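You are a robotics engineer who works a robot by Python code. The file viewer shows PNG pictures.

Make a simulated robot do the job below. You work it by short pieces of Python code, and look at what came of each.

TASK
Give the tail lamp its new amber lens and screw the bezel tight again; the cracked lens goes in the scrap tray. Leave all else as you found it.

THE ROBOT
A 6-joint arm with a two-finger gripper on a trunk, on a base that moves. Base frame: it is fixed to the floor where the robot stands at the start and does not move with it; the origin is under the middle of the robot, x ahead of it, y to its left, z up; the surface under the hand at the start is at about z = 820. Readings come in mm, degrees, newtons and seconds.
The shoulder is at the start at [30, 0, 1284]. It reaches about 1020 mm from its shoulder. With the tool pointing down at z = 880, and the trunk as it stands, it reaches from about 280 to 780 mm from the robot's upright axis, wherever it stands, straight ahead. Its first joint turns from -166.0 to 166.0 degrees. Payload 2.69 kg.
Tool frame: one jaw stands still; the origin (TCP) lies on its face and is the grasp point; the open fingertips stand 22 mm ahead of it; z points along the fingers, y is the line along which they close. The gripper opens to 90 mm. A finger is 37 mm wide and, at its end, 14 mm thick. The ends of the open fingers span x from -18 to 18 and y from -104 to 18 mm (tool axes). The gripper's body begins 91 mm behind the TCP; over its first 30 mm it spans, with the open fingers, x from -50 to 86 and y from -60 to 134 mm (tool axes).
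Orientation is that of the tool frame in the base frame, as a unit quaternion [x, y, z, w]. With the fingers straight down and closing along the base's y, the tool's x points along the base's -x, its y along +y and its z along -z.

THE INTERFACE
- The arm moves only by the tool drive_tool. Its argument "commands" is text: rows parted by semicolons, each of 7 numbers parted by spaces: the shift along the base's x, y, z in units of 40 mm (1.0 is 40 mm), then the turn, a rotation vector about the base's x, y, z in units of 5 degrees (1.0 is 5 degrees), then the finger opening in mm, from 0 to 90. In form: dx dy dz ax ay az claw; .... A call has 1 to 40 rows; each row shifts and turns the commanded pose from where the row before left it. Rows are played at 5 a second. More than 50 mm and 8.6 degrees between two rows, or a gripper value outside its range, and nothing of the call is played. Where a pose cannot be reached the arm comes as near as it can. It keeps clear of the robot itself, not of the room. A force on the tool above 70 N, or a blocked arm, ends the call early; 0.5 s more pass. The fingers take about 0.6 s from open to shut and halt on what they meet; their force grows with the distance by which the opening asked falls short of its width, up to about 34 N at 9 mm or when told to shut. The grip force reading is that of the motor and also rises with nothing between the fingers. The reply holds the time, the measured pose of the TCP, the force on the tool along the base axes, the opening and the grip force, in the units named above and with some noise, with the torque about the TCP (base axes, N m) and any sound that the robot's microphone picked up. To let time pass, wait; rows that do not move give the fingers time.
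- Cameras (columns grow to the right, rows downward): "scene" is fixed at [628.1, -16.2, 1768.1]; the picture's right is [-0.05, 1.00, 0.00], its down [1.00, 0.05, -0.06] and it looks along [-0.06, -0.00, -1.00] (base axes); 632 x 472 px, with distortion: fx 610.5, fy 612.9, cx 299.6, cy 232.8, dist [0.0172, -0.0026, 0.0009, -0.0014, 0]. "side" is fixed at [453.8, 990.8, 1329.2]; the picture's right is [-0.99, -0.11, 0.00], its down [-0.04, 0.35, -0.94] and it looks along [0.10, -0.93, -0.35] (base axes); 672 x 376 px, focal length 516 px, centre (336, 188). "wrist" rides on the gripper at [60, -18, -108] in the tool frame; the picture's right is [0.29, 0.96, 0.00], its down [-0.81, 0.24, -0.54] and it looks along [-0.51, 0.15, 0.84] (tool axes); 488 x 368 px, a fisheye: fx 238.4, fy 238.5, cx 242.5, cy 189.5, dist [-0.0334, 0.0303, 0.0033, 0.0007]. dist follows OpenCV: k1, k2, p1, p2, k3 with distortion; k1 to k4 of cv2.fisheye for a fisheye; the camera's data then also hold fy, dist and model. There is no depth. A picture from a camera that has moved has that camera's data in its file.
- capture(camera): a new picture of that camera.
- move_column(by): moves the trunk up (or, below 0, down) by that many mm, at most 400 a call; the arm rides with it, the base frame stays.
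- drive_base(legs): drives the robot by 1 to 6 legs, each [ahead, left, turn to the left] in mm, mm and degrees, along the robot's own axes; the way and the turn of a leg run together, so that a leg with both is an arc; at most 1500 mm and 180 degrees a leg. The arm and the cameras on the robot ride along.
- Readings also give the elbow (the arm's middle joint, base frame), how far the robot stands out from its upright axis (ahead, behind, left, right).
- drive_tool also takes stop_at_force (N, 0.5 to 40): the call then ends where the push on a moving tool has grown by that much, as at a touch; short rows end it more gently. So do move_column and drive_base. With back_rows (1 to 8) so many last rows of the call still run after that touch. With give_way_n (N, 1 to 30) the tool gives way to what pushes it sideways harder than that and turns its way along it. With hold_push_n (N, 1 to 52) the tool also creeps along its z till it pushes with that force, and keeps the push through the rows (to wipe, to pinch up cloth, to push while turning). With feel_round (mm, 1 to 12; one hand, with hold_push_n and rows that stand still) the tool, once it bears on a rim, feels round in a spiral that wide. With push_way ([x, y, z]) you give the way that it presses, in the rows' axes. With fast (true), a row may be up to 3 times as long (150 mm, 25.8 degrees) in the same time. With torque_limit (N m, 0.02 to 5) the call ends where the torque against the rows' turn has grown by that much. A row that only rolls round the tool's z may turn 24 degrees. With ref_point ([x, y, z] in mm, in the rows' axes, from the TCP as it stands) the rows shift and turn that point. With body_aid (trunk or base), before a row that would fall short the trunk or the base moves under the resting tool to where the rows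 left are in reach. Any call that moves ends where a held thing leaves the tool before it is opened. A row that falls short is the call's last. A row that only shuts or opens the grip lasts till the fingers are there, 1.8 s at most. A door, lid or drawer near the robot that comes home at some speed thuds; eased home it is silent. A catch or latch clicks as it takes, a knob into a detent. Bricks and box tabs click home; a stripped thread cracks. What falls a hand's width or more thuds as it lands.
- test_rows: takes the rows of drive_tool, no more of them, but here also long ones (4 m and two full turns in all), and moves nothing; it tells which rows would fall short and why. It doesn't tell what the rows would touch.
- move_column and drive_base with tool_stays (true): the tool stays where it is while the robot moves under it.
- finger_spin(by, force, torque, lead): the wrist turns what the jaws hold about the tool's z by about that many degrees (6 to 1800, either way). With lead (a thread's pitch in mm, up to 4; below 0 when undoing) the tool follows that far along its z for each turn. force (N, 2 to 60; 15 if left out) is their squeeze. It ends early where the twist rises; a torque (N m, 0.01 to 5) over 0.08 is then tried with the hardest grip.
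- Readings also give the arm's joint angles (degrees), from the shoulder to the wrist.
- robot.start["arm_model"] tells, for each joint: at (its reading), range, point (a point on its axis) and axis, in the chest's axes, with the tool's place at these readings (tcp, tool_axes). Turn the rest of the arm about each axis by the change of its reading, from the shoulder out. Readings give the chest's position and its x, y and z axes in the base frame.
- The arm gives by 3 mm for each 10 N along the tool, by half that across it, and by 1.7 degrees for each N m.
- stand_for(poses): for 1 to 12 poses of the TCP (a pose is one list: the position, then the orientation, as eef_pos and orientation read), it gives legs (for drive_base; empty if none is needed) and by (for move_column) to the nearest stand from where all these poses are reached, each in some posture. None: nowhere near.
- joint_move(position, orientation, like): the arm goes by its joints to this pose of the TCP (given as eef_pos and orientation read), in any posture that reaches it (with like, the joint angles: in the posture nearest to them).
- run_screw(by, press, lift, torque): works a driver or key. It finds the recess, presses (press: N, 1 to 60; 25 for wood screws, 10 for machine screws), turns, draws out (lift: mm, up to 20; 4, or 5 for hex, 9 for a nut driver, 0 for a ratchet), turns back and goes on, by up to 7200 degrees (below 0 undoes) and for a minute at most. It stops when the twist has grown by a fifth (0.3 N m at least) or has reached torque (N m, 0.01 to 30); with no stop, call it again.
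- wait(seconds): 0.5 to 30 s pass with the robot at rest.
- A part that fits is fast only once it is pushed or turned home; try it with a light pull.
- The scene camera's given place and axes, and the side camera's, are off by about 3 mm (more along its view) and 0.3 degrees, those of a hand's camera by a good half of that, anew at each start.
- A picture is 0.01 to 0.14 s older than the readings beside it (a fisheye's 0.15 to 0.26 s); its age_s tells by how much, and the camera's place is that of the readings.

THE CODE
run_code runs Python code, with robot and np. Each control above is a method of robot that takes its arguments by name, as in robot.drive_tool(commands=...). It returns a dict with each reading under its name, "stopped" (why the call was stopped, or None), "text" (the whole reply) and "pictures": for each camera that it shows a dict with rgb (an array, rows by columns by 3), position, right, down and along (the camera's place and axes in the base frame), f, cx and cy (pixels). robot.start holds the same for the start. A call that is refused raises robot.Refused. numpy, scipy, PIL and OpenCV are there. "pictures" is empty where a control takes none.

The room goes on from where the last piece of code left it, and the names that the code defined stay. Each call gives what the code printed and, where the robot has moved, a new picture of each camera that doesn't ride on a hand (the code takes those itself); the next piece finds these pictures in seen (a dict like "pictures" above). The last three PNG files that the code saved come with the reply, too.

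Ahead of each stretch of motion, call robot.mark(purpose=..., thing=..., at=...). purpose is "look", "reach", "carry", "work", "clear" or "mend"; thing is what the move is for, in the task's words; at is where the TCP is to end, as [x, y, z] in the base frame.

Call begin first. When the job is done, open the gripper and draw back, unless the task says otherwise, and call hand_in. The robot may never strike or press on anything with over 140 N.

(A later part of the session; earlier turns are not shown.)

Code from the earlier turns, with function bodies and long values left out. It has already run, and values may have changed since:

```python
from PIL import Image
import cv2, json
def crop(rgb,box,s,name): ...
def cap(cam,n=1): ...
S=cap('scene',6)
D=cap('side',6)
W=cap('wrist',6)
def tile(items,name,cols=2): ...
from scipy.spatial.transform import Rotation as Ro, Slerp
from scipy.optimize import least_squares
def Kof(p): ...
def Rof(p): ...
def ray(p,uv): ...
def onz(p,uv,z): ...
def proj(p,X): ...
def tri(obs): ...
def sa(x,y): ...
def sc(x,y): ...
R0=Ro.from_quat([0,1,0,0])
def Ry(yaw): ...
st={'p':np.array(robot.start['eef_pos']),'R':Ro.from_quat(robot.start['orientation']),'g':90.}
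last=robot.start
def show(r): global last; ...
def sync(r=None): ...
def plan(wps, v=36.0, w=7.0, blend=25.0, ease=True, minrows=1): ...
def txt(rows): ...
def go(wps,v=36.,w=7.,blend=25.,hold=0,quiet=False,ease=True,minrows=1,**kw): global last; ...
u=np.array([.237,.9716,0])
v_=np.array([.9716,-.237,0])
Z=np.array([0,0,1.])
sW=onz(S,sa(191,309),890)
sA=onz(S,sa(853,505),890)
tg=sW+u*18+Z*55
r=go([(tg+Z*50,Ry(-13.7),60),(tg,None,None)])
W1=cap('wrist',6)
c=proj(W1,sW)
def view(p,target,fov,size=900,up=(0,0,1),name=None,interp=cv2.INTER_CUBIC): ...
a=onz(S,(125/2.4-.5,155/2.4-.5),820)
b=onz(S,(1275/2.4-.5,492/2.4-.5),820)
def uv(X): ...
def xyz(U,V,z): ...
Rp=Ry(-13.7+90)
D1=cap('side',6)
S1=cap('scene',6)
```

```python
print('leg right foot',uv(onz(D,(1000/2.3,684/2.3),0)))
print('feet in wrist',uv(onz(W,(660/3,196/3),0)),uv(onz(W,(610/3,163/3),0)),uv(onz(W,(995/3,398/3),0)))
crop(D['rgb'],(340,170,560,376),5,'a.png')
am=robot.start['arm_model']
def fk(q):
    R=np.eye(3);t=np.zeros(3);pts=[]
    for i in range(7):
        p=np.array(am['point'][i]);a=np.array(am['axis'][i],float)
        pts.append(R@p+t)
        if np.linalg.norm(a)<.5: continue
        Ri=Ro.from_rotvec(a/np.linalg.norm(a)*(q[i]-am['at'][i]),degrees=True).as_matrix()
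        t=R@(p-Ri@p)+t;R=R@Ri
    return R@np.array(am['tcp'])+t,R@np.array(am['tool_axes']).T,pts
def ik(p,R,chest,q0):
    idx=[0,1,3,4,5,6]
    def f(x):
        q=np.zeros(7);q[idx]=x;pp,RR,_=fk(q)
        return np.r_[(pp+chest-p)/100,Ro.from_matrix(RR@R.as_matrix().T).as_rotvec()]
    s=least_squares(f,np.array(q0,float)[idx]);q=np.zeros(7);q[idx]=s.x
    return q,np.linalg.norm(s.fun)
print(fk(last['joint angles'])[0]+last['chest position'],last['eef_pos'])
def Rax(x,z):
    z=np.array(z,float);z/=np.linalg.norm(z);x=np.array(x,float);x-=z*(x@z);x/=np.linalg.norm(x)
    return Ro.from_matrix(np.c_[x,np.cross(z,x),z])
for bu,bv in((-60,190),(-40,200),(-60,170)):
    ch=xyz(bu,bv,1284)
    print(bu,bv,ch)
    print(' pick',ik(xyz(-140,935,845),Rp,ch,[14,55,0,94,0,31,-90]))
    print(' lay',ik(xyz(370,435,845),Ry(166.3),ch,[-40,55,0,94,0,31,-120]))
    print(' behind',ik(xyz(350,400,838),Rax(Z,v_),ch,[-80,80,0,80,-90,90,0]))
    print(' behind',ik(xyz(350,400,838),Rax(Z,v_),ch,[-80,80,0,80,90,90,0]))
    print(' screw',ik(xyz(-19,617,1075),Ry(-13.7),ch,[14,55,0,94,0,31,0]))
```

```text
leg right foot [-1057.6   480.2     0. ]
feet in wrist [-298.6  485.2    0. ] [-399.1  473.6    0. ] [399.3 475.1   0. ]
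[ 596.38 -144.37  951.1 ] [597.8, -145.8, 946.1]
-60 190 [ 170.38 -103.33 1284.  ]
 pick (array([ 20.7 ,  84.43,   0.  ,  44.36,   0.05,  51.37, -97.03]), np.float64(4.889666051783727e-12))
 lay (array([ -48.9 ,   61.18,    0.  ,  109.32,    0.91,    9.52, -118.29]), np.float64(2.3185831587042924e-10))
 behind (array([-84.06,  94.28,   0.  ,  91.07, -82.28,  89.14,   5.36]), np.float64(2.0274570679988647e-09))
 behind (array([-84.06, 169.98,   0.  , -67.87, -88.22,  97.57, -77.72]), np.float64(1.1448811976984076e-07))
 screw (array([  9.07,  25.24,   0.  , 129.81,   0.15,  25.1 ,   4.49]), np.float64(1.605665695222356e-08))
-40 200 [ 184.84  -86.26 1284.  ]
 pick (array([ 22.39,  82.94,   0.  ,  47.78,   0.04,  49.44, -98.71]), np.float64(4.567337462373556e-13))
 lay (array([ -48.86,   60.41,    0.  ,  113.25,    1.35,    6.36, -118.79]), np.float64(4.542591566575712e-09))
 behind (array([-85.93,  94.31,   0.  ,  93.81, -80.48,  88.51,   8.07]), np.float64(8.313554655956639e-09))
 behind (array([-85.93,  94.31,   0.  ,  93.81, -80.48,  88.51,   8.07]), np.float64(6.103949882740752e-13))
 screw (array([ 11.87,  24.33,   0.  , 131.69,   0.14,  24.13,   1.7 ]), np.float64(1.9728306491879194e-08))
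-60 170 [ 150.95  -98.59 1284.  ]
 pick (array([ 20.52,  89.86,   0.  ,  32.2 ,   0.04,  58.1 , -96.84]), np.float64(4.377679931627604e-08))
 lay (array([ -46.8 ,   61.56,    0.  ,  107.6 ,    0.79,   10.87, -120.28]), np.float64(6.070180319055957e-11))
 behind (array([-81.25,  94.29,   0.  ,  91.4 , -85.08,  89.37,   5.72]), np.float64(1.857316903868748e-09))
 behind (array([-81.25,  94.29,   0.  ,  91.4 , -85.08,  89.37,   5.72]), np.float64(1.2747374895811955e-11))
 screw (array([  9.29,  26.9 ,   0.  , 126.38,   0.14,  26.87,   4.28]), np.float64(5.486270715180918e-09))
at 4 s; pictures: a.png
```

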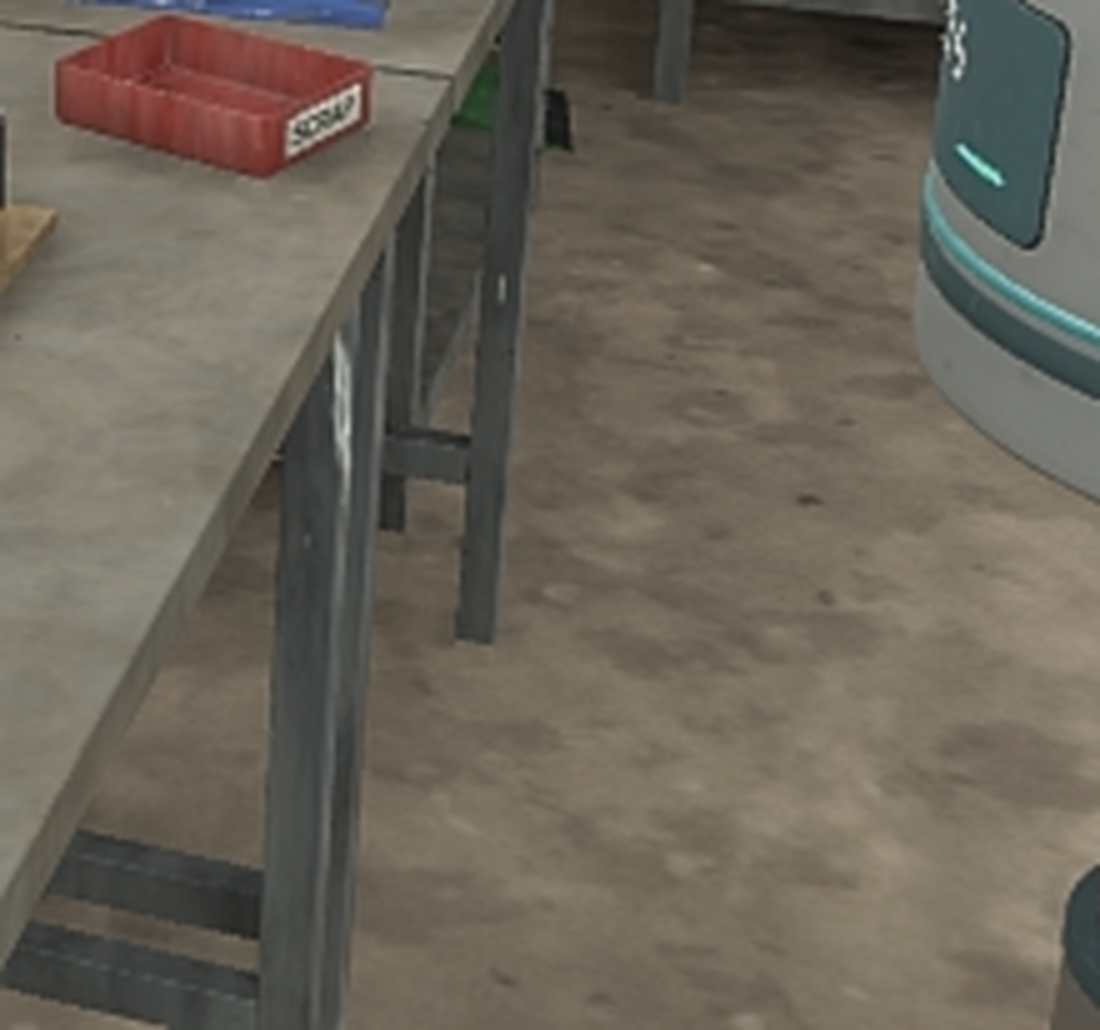

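```python
robot.mark(purpose='reach',thing='screwdriver',at=list(xyz(-140,935,845)))
r=go([(xyz(-30,600,990),Ry(10),55),(xyz(-125,575,1000),Rp,52)])
b=xyz(-70,190,0)
r=robot.drive_base(legs=[[float(b[0]),float(b[1]),0]]);show(r);sync(r);print(r['robot x, y, heading'],r['chest position'],uv(r['eef_pos']))
W2=cap('wrist',6)
crop(W2['rgb'],(0,0,488,368),3,'a.png')
def ortho(p,z,U0,U1,V0,V1,s=8,name=None,grid=10,marks=()):
    # columns: U grows to the right; rows: V grows downward
    UU,VV=np.meshgrid(np.arange(U0,U1,1/s),np.arange(V0,V1,1/s))
    X=UU[...,None]*u+VV[...,None]*v_+Z*z
    m=proj(p,X.reshape(-1,3)).reshape(*UU.shape,2).astype(np.float32)
    im=cv2.remap(p['rgb'],m[...,0],m[...,1],cv2.INTER_CUBIC)
    raw=im.copy()
    if grid:
        for a in range(int(np.ceil(U0/grid))*grid,int(U1),grid):
            x=int((a-U0)*s);cv2.line(im,(x,0),(x,8),(0,255,0),1);cv2.putText(im,str(a),(x-14,20),0,.38,(0,255,0),1)
            for b in range(int(np.ceil(V0/grid))*grid,int(V1),grid): cv2.circle(im,(x,int((b-V0)*s)),1,(0,255,0),-1)
        for b in range(int(np.ceil(V0/grid))*grid,int(V1),grid):
            y=int((b-V0)*s);cv2.line(im,(0,y),(8,y),(0,255,0),1);cv2.putText(im,str(b),(10,y+4),0,.38,(0,255,0),1)
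    for a,b in marks: cv2.drawMarker(im,(int(round((a-U0)*s)),int(round((b-V0)*s))),(255,0,255),0,12,1)
    if name: Image.fromarray(im).save(name)
    return im if grid else raw
ortho(W2,835,-320,-20,860,1060,5,'b.png',20);
```

```text
t 7.3 pos [528.9, -256.3, 1001.6] rot [76.3 -0.2 -0. ] F [-0.3, -0.3, -0.9] T [0.04, -0.05, 0.02] w 52.6 gf 0.1 J [27.3, 46.4, 0.0, 101.0, 0.0, 32.3, -103.6] stop None
   >> joints allow a turn about the tool's z of: [270.0, -70.0]
t 9.2 pos [696.0, -370.9, 999.9] rot [75.9 -0.1  0.1] F [-0.8, 0.9, 0.5] T [0.0, 0.01, -0.02] w 52.6 gf 0.0 J [27.2, 46.4, 0.0, 101.0, 0.0, 32.4, -103.4] stop None
[170.3, -112.8, -0.4] [173.5, -115.7, 1282.9] [-195.4  764.1  999.9]
at 9 s; pictures: scene, side, a.png, b.png
```

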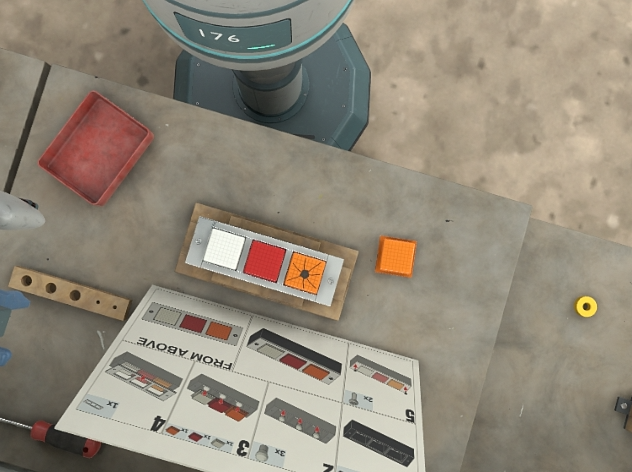

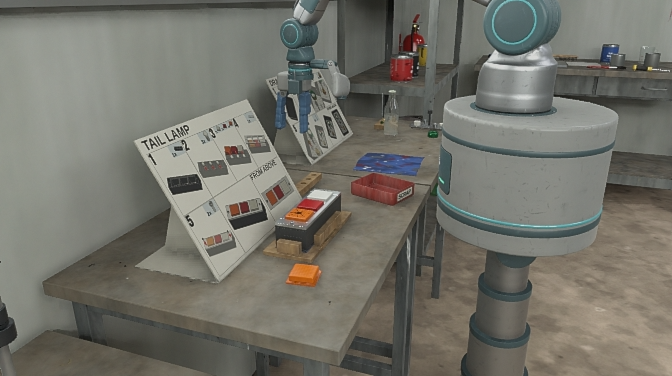

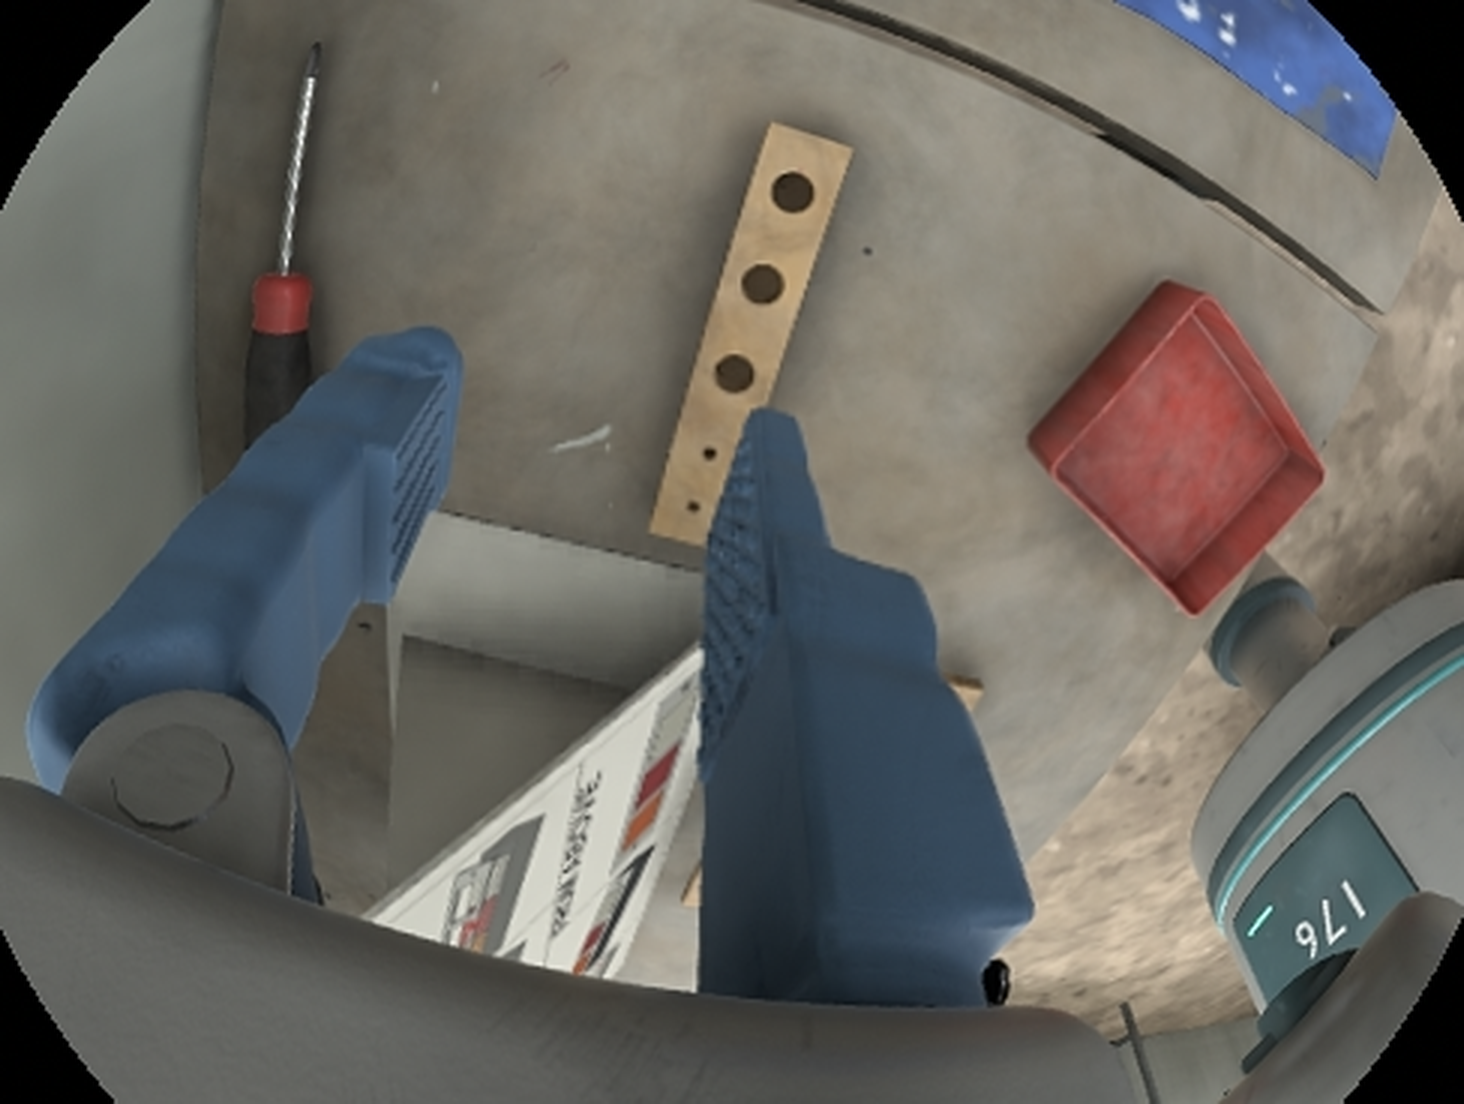

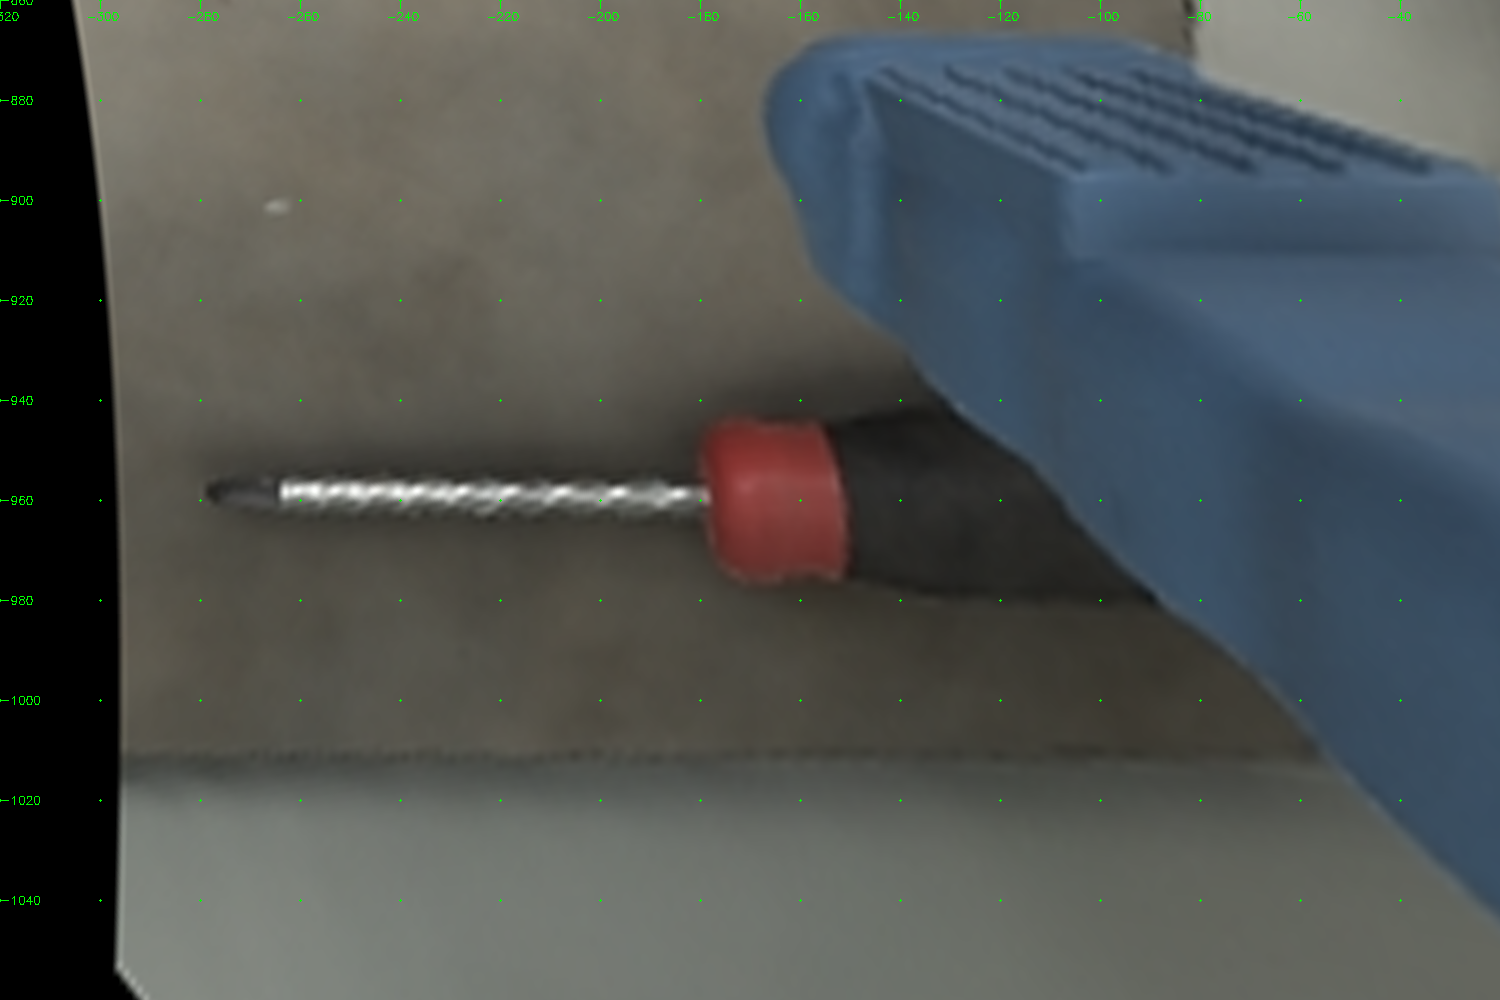

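```python
D2=cap('side',6);S2=cap('scene',6)
crop(D2['rgb'],(262,10,362,150),9,'a.png')
crop(D2['rgb'],(552,30,672,110),10,'b.png')
ortho(W2,843,-290,-60,660,780,6,'c.png',10);
print('tip',uv(tri([(W2,proj(W2,xyz(-279,958,835))),(W,(121,258))])[0]))
X,e=tri([(W2,proj(W2,xyz(-179,959,835))),(W,(153.5,274)),(S,(110/3.5-.5,250+622/3.5-.5))]);print('neck',uv(X),e)
X,e=tri([(W2,(709/3-.5,454/3-.5)),(S,(343/3.5-.5,250+182/3.5-.5)),(W,(192.2,236.8))]);print('h4',uv(X),e)
X,e=tri([(W2,(693/3-.5,506/3-.5)),(S,(402/3.5-.5,250+200/3.5-.5)),(W,(202.6,241.1)),(W1,(370/3-.5,614/3-.5))]);print('h5',uv(X),e)
X,e=tri([(W2,(792/3-.5,192/3-.5)),(S,(93/3.5-.5,250+106/3.5-.5)),(W,(145.5,216)),(W1,(126/3-.5,539/3-.5))]);print('h1',uv(X),e)
```

```text
tip [-281.2  968.1  819.4]
neck [-181.6  952.3  838.4] [array([ 3. , -0.8]), array([-0.7,  0.8]), array([0.9, 1.4])]
h4 [-143.6  752.6  837.7] [array([5., 0.]), array([0.4, 4.1]), array([-0.4, -0. ])]
h5 [-117.4  753.1  836.4] [array([4.3, 0.1]), array([0.3, 4.2]), array([-0.1, -0.1]), array([-0.6, -0.3])]
h1 [-255.4  752.7  838.1] [array([5.7, 0. ]), array([0.8, 4.8]), array([-0.4, -0.3]), array([-0.3, -0.2])]
at 9 s; pictures: a.png, b.png, c.png
```

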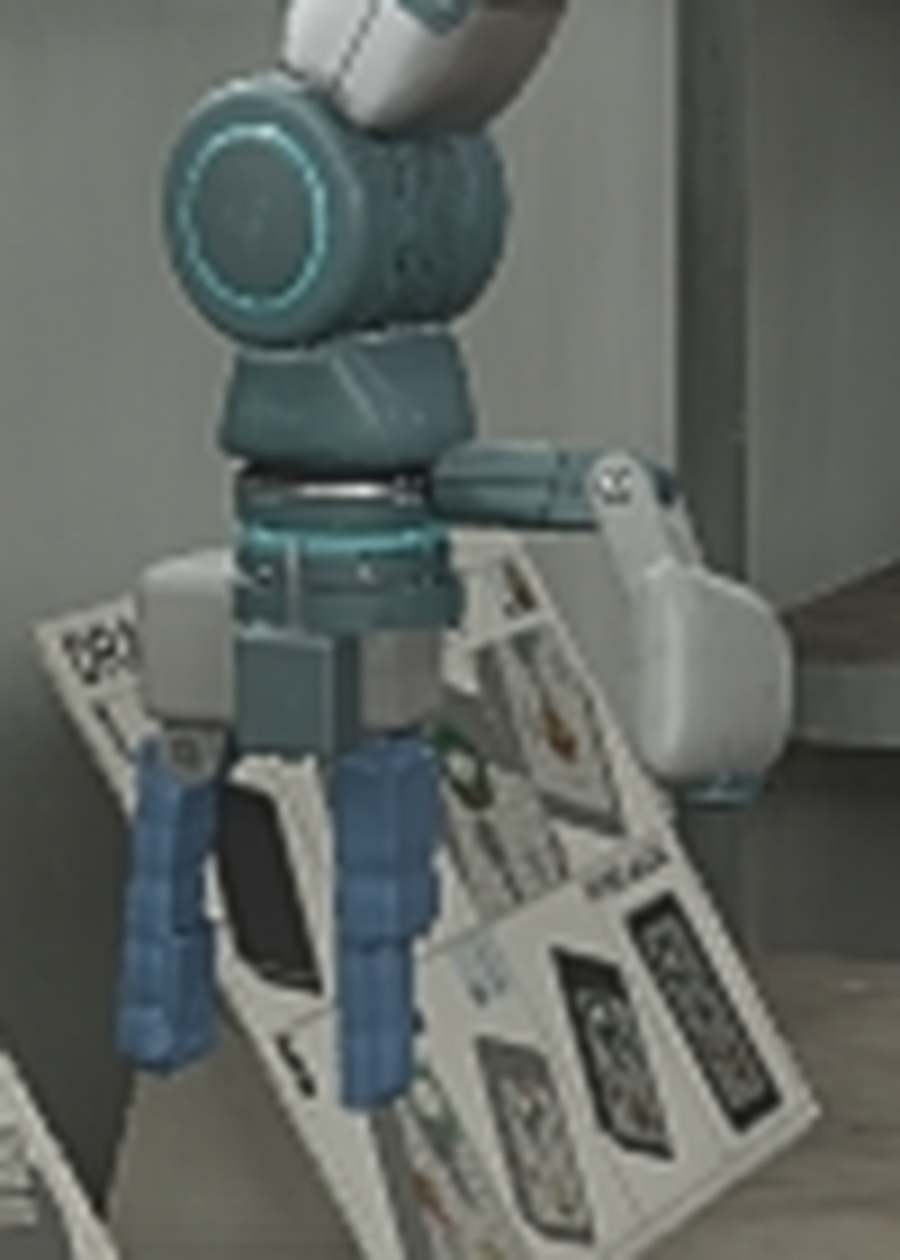

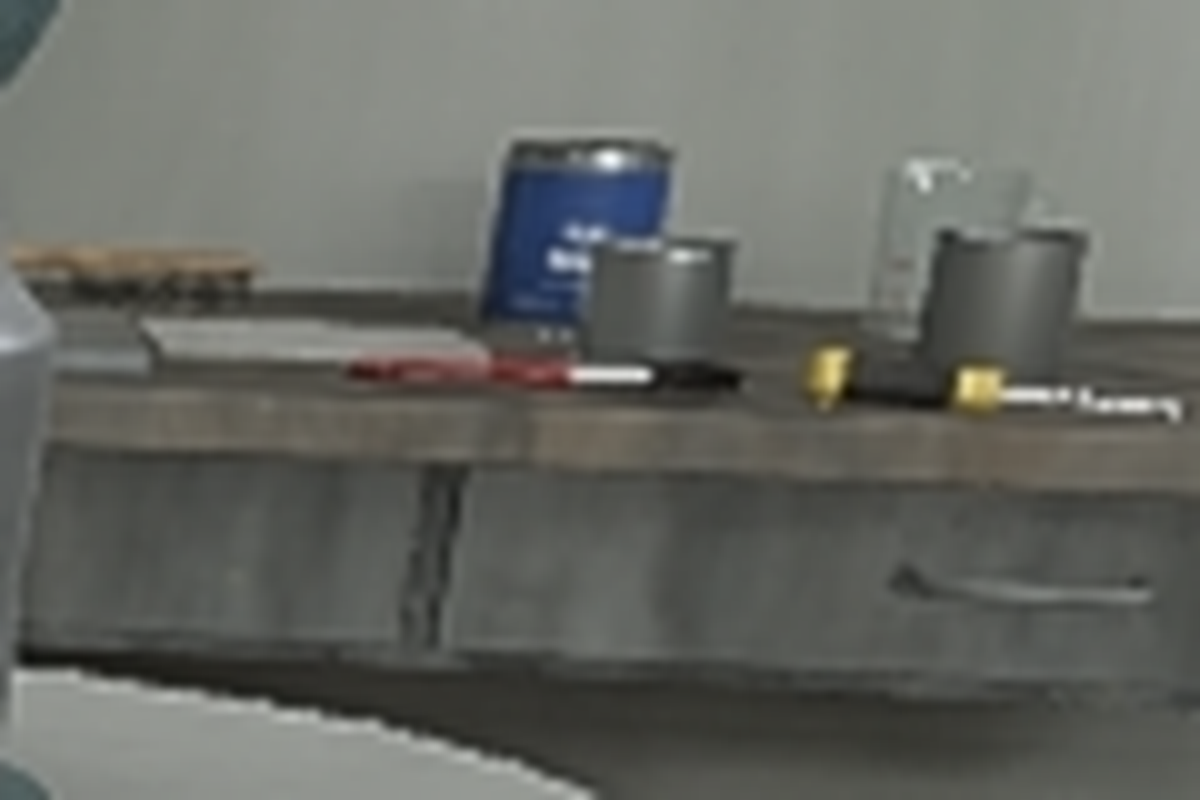

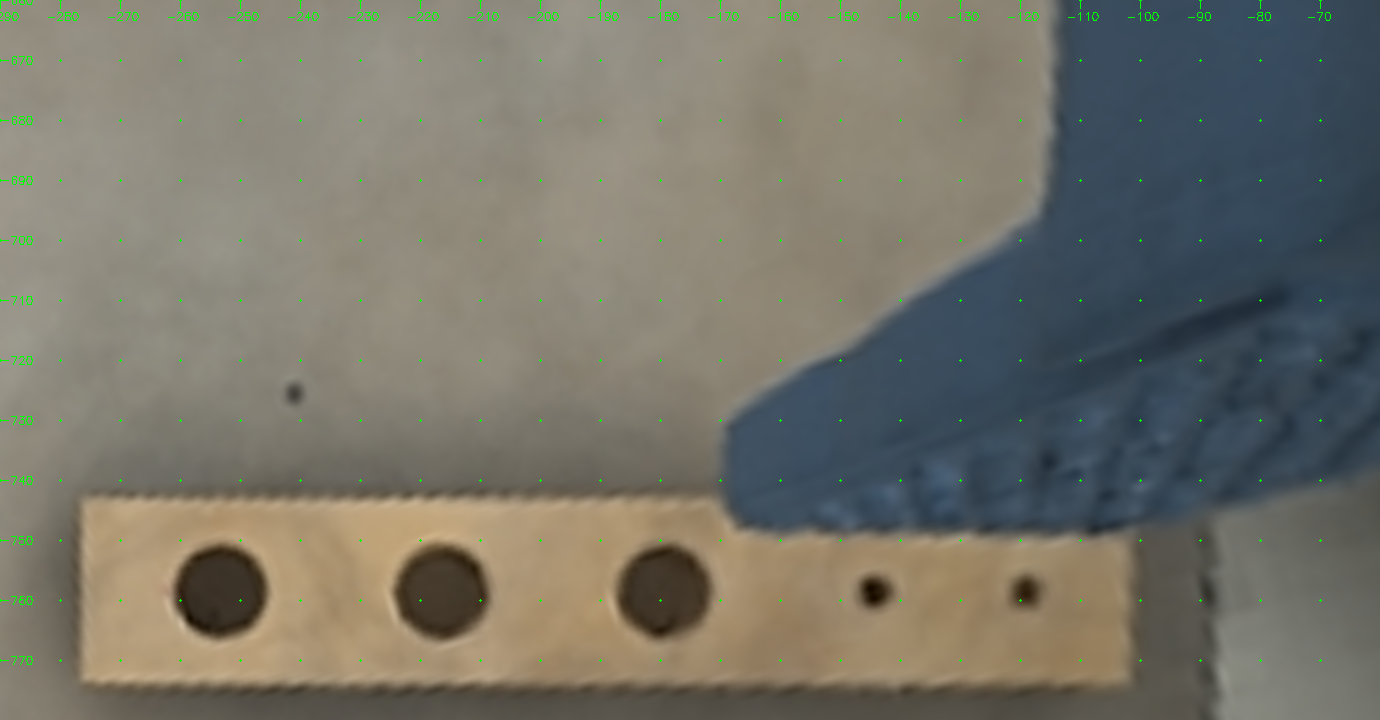

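```python
tg=xyz(195,612,938)
robot.mark(purpose='reach',thing='bezel screw at the amber end',at=list(xyz(195,614,910)))
r=go([(xyz(-175,610,995),Rp,45),(xyz(170,610,965),None,20),(tg,None,18)],blend=50)
W3=cap('wrist',6);D3=cap('side',6)
crop(W3['rgb'],(0,0,488,368),3,'a.png')
crop(D3['rgb'],(240,130,340,260),9,'b.png')
crop(W3['rgb'],(180,80,300,180),11,'c.png')
```

```text
t 14.2 pos [642.2, 43.9, 937.8] rot [76.3  0.1 -0.2] F [0.8, -0.6, 0.6] T [-0.02, -0.01, 0.0] w 16.8 gf 0.0 J [-19.9, 47.6, 0.0, 116.5, -1.0, 15.9, -55.7] stop None
   >> joints allow a turn about the tool's z of: [230.0, -110.0]
at 14 s; pictures: scene, side, a.png, b.png, c.png
```

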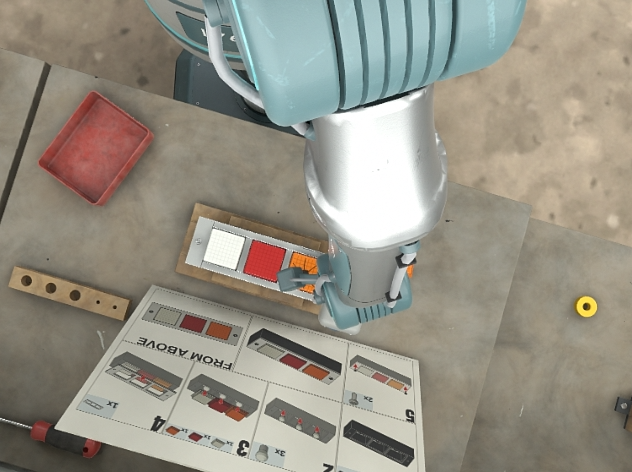

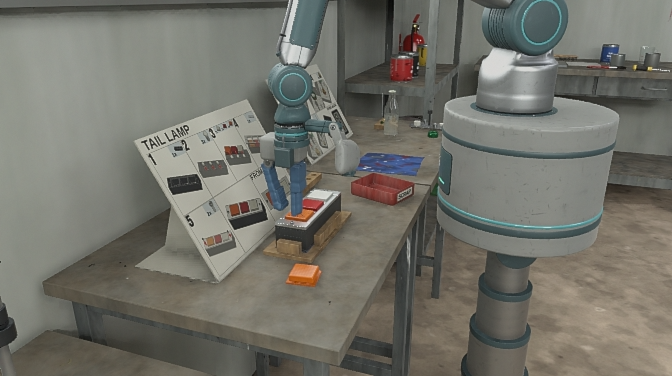

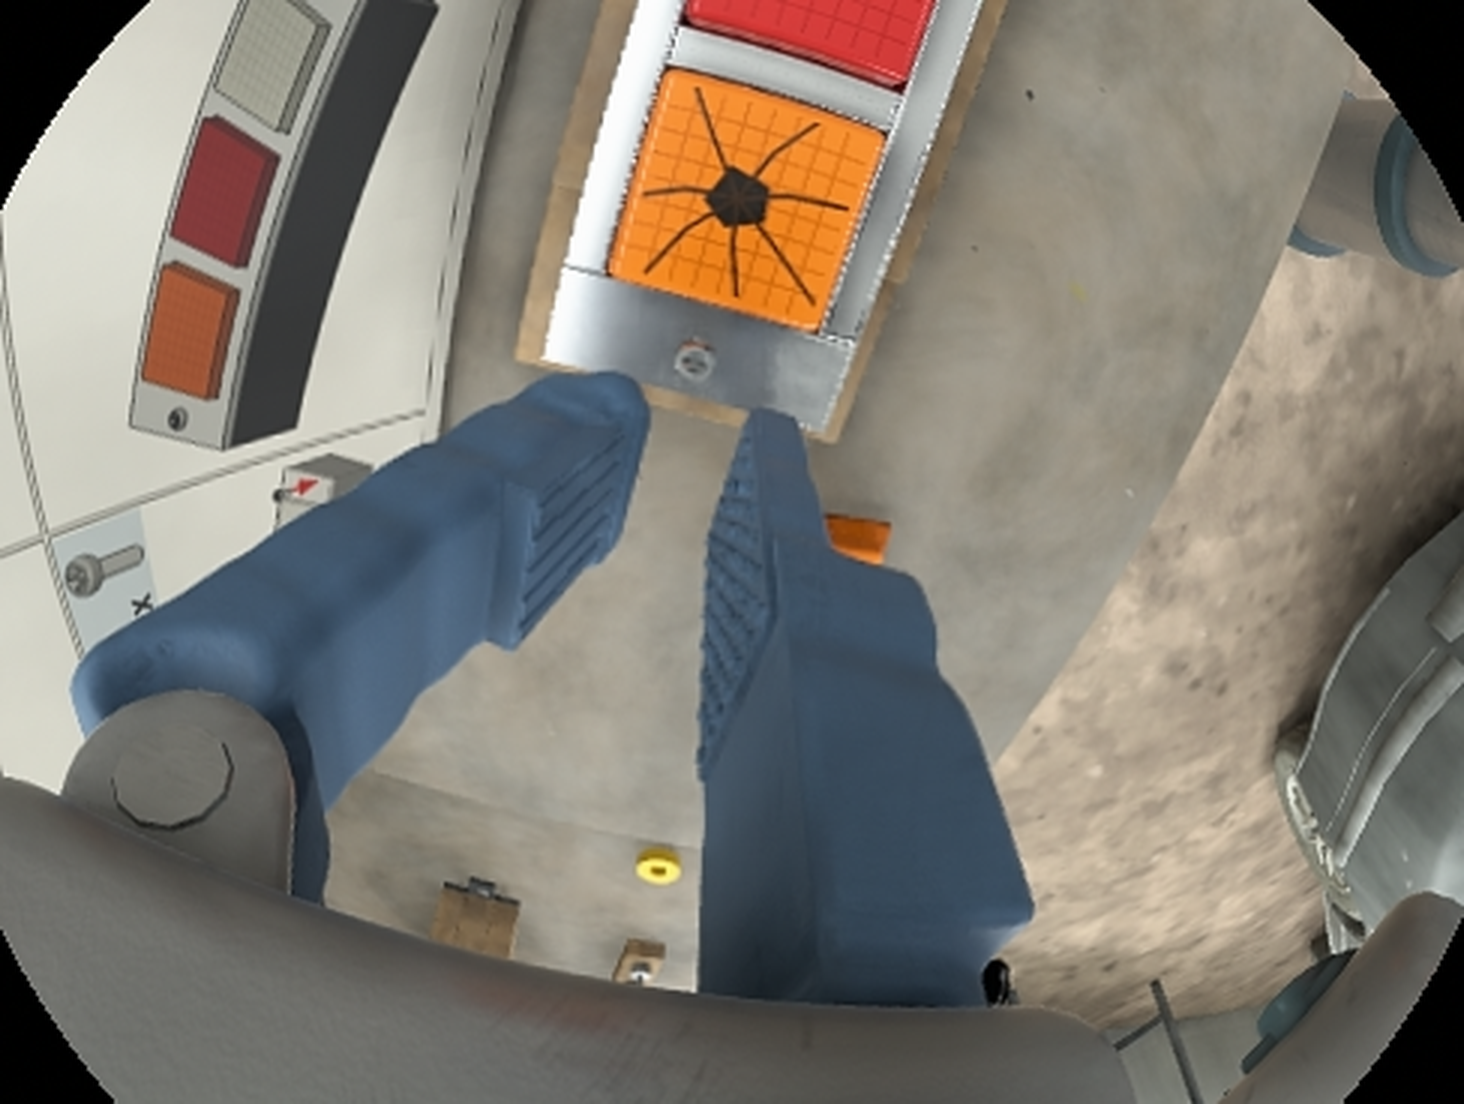

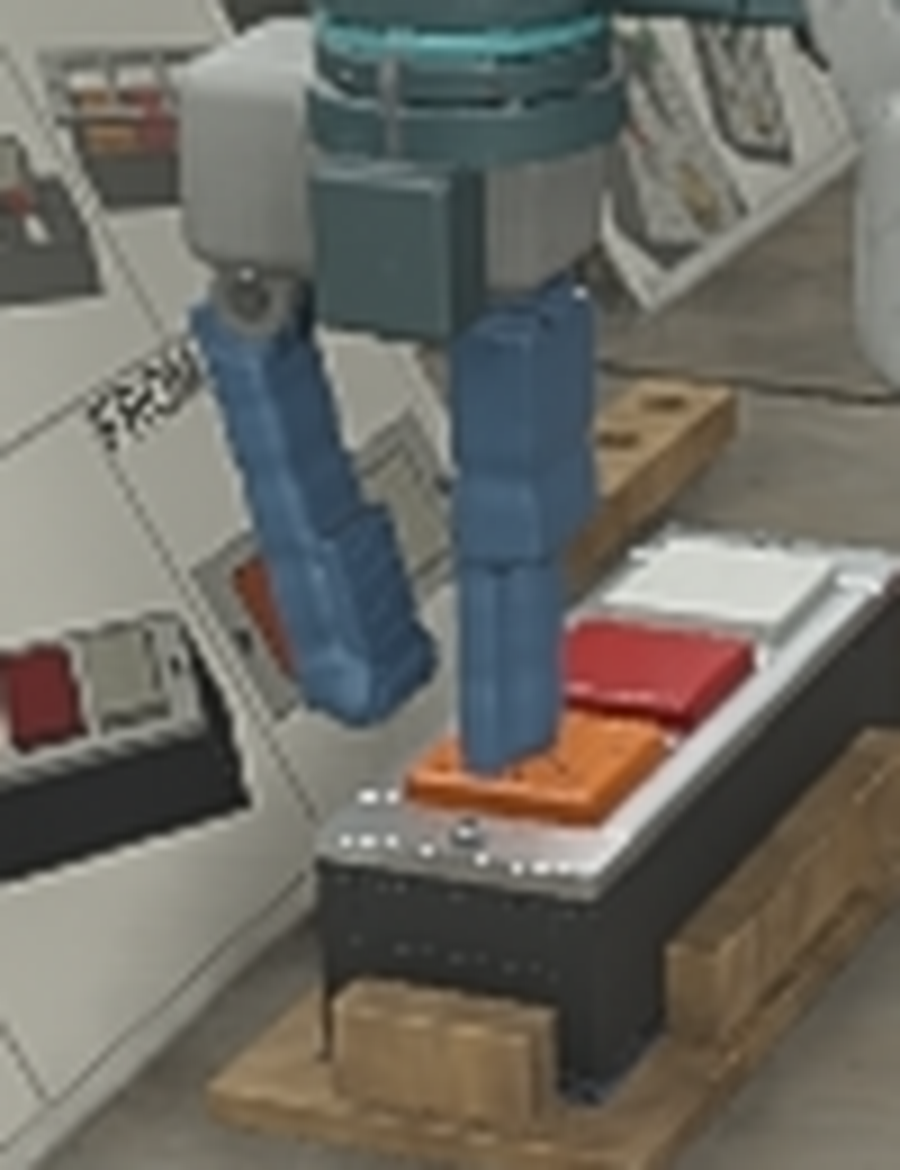

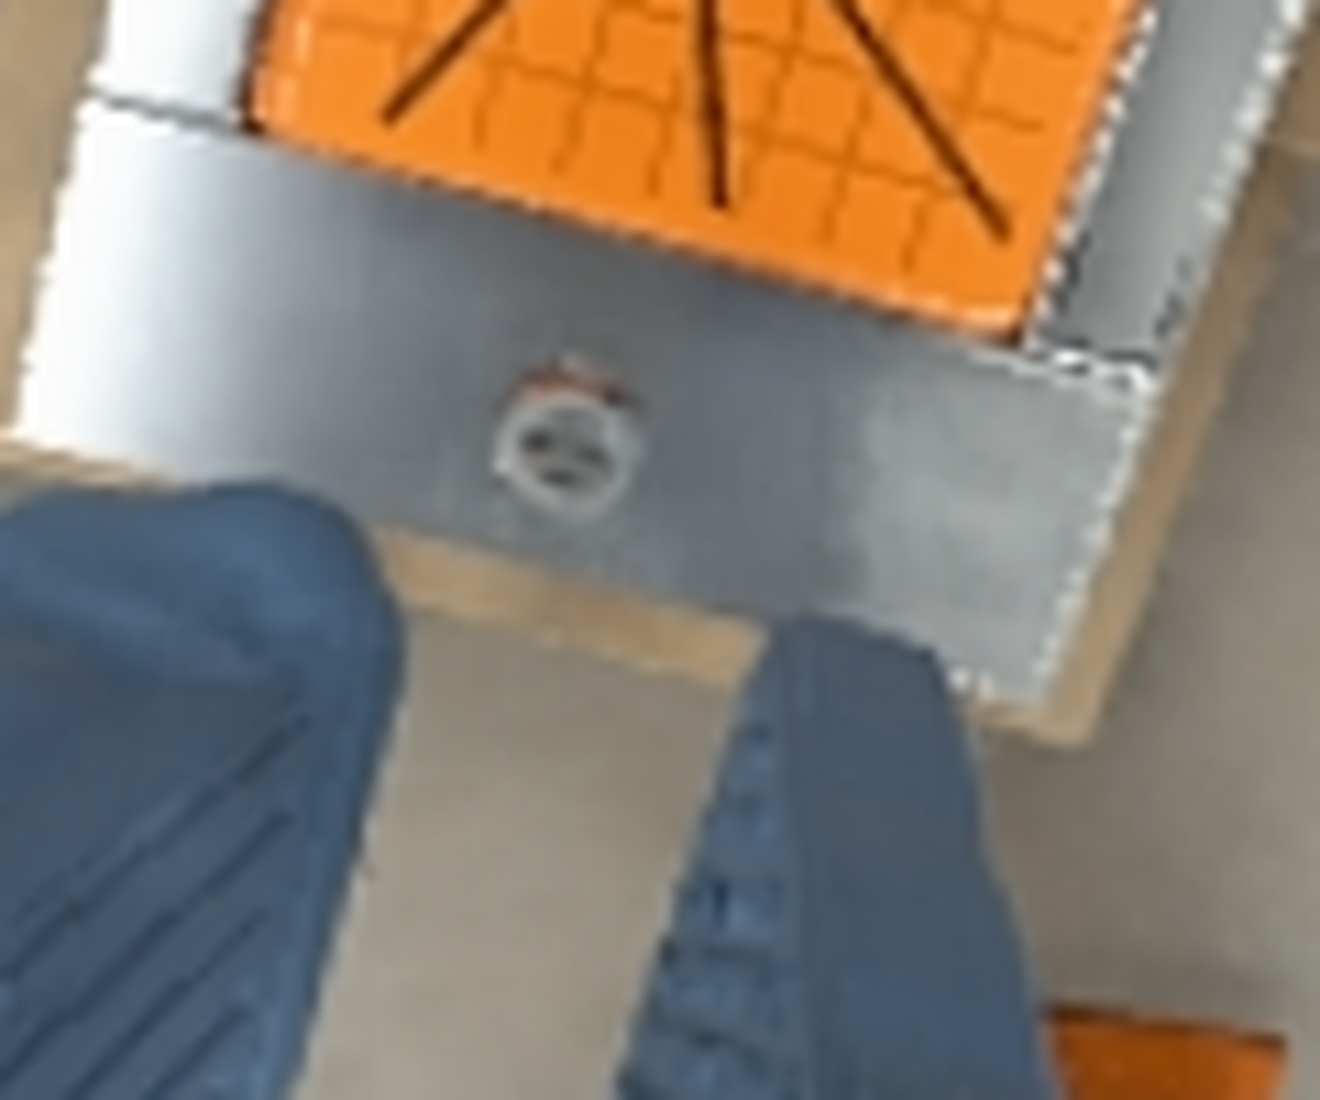

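```python
def toolcam(p,r):
    R=Ro.from_quat(r['orientation']).as_matrix();q=dict(p)
    q['position']=R.T@(np.array(p['position'])-np.array(r['eef_pos']))
    for k in('right','down','along'): q[k]=R.T@np.array(p[k])
    return q
def capw(n=6):
    rs=[robot.capture(camera='wrist') for i in range(n)]
    p=dict(rs[-1]['pictures']['wrist'])
    p['rgb']=np.clip(np.mean([r['pictures']['wrist']['rgb'] for r in rs],0)+.5,0,255).astype(np.uint8)
    for k in('position','right','down','along'): p[k]=np.mean([r['pictures']['wrist'][k] for r in rs],0)
    p['rs']=[{k:v for k,v in r.items() if k!='pictures'} for r in rs]
    return p
W3=capw(8);print(W3['rs'][0]['text'])
for r in W3['rs']: print(r.get('t'),r.get('eef_pos'),r.get('orientation'),r.get('contact_force'),r.get('ft_torque'))
T3=toolcam(W3,W3['rs'][0] if 'eef_pos' in W3['rs'][0] else last);print({k:T3[k] for k in('position','right','down','along')})
for px in((770,630),(800,615),(940,655),(620,1080)): print(px,onz(T3,(180+px[0]/11-.5,80+px[1]/11-.5),22))
print('screw',uv(onz(W3,(180+565/11-.5,80+450/11-.5),890.5)))
ortho(W3,887.5,100,210,570,670,11,'a.png',10)
view(W3,W3['position']+100*ray(W3,(35,189)),12,700,name='b.png');
```

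```text
taken
None None None None None
None None None None None
None None None None None
None None None None None
None None None None None
None None None None None
None None None None None
None None None None None
{'position': array([  59.55,  -18.13, -110.56]), 'right': array([ 0.29,  0.96, -0.  ]), 'down': array([-0.81,  0.24, -0.54]), 'along': array([-0.51,  0.15,  0.84])}
(770, 630) [15.36 -0.57 22.  ]
(800, 615) [16.64  0.71 22.  ]
(940, 655) [16.7   8.59 22.  ]
(620, 1080) [-13.55  -0.63  22.  ]
screw [179.9 626.5 890.5]
at 14 s; pictures: a.png, b.png
```

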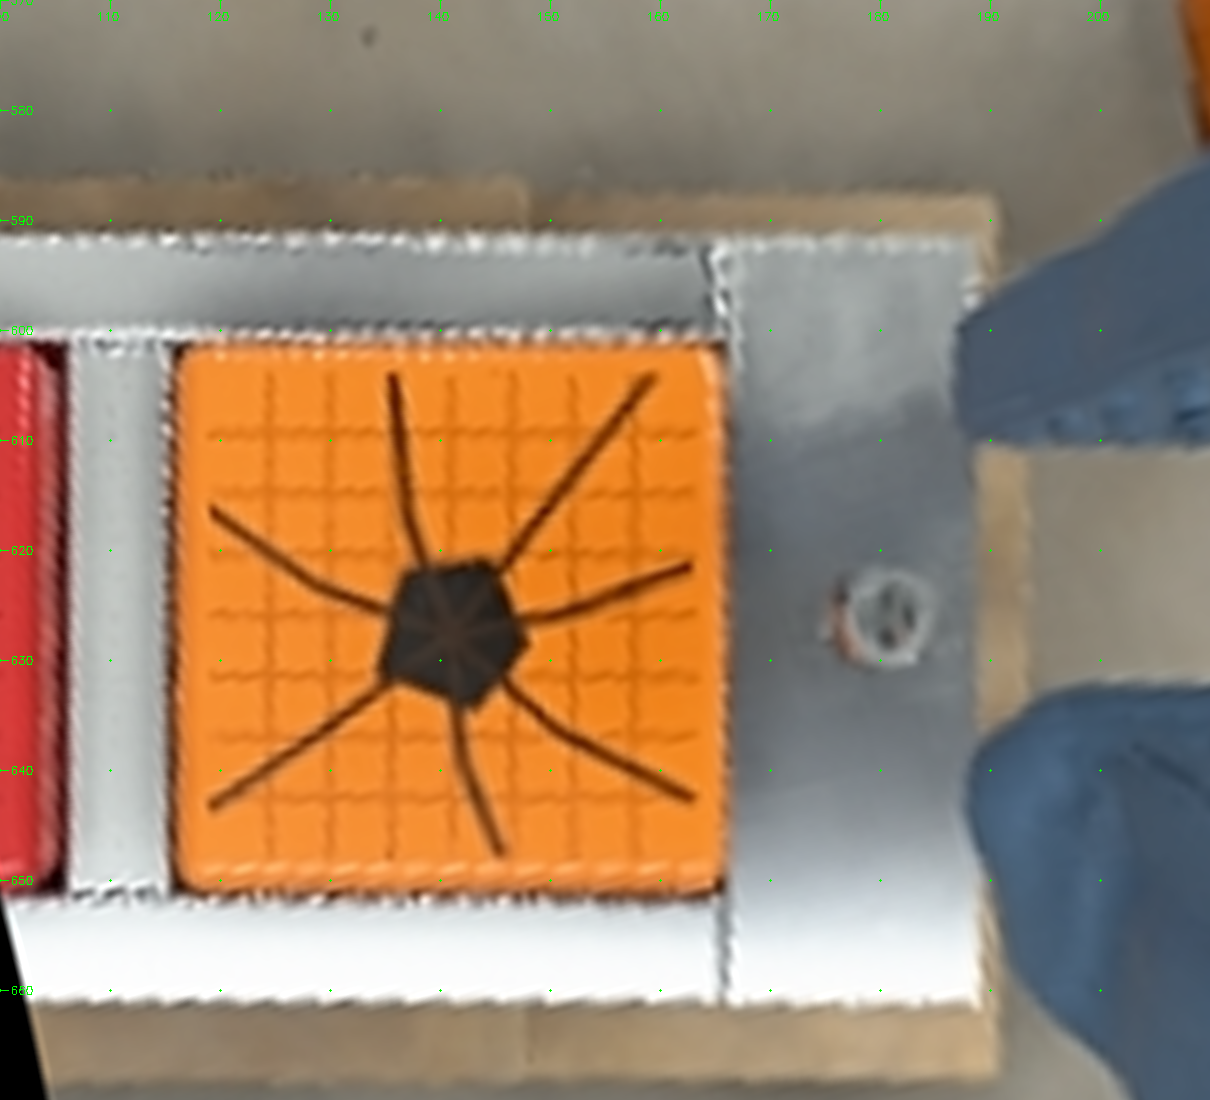

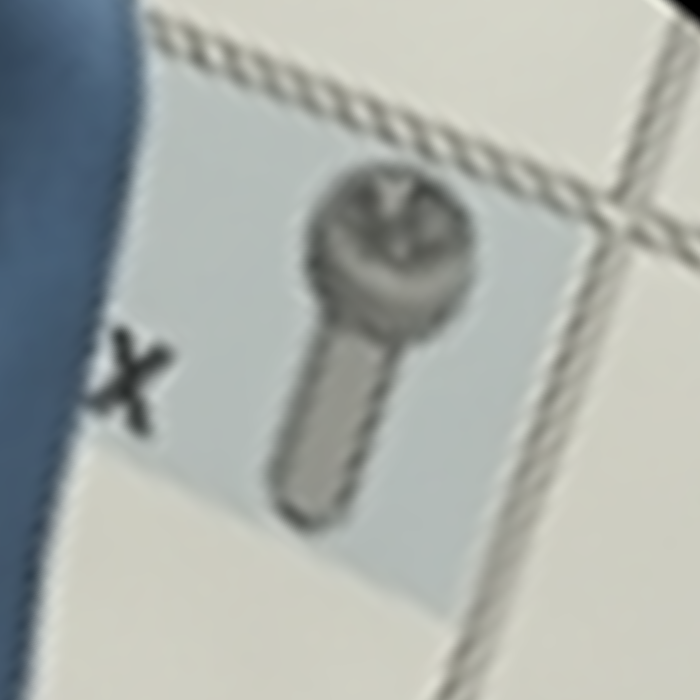

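```python
def tcp_for(pt,X,R): return np.array(X,float)-R.apply(pt)
def tpt(pt,r=None):
    r=r or last
    return np.array(r['eef_pos'])+Ro.from_quat(r['orientation']).apply(pt)
def lean(R,toward,deg):
    ax=np.cross(Z,toward);return Ro.from_rotvec(ax/np.linalg.norm(ax)*deg,degrees=True)*R
def rep(pt,r=None,tag=''):
    r=r or last
    print(tag,'t',r['t'],'pt',uv(tpt(pt,r)),'cmd',uv(st['p']+st['R'].apply(pt)),'F(u,v,z)',uv(r['contact_force']),'T',r['ft_torque'],'w',r['gripper_width'],r['stopped'] or '')
Ra=lean(Rp,-v_,8);Fp=np.array([13,4.5,22.])
robot.mark(purpose='reach',thing='bezel screw at the amber end',at=list(tcp_for(Fp,xyz(179.9,623.5,890),Ra)))
r=go([(tcp_for(Fp,xyz(179.9,623.5,897),Ra),Ra,40)],v=12,w=4,hold=2);rep(Fp)
W4=capw();T4=toolcam(W4,last);print(T4['position'])
crop(W4['rgb'],(190,80,310,180),11,'a.png')
ortho(W4,887.5,100,210,570,670,11,'b.png',10);
```

```text
t 16.1 pos [653.4, 36.9, 920.8] rot [75.9 -7.7 -2.2] F [0.0, -0.8, 0.3] T [0.01, 0.0, -0.02] w 39.5 gf 0.1 J [-21.0, 49.5, 0.0, 119.2, -44.4, 6.6, -11.7] stop None
   >> mean force: [-0.05, -0.09, 0.28] | joints allow a turn about the tool's z of: [190.0, -170.0]
 t 16.1 pt [177.6 624.6 898.4] cmd [179.9 623.6 897. ] F(u,v,z) [-0.8  0.2  0.3] T [0.01, 0.0, -0.02] w 39.5 
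[  60.15  -16.74 -108.16]
at 16 s; pictures: scene, side, a.png, b.png
```

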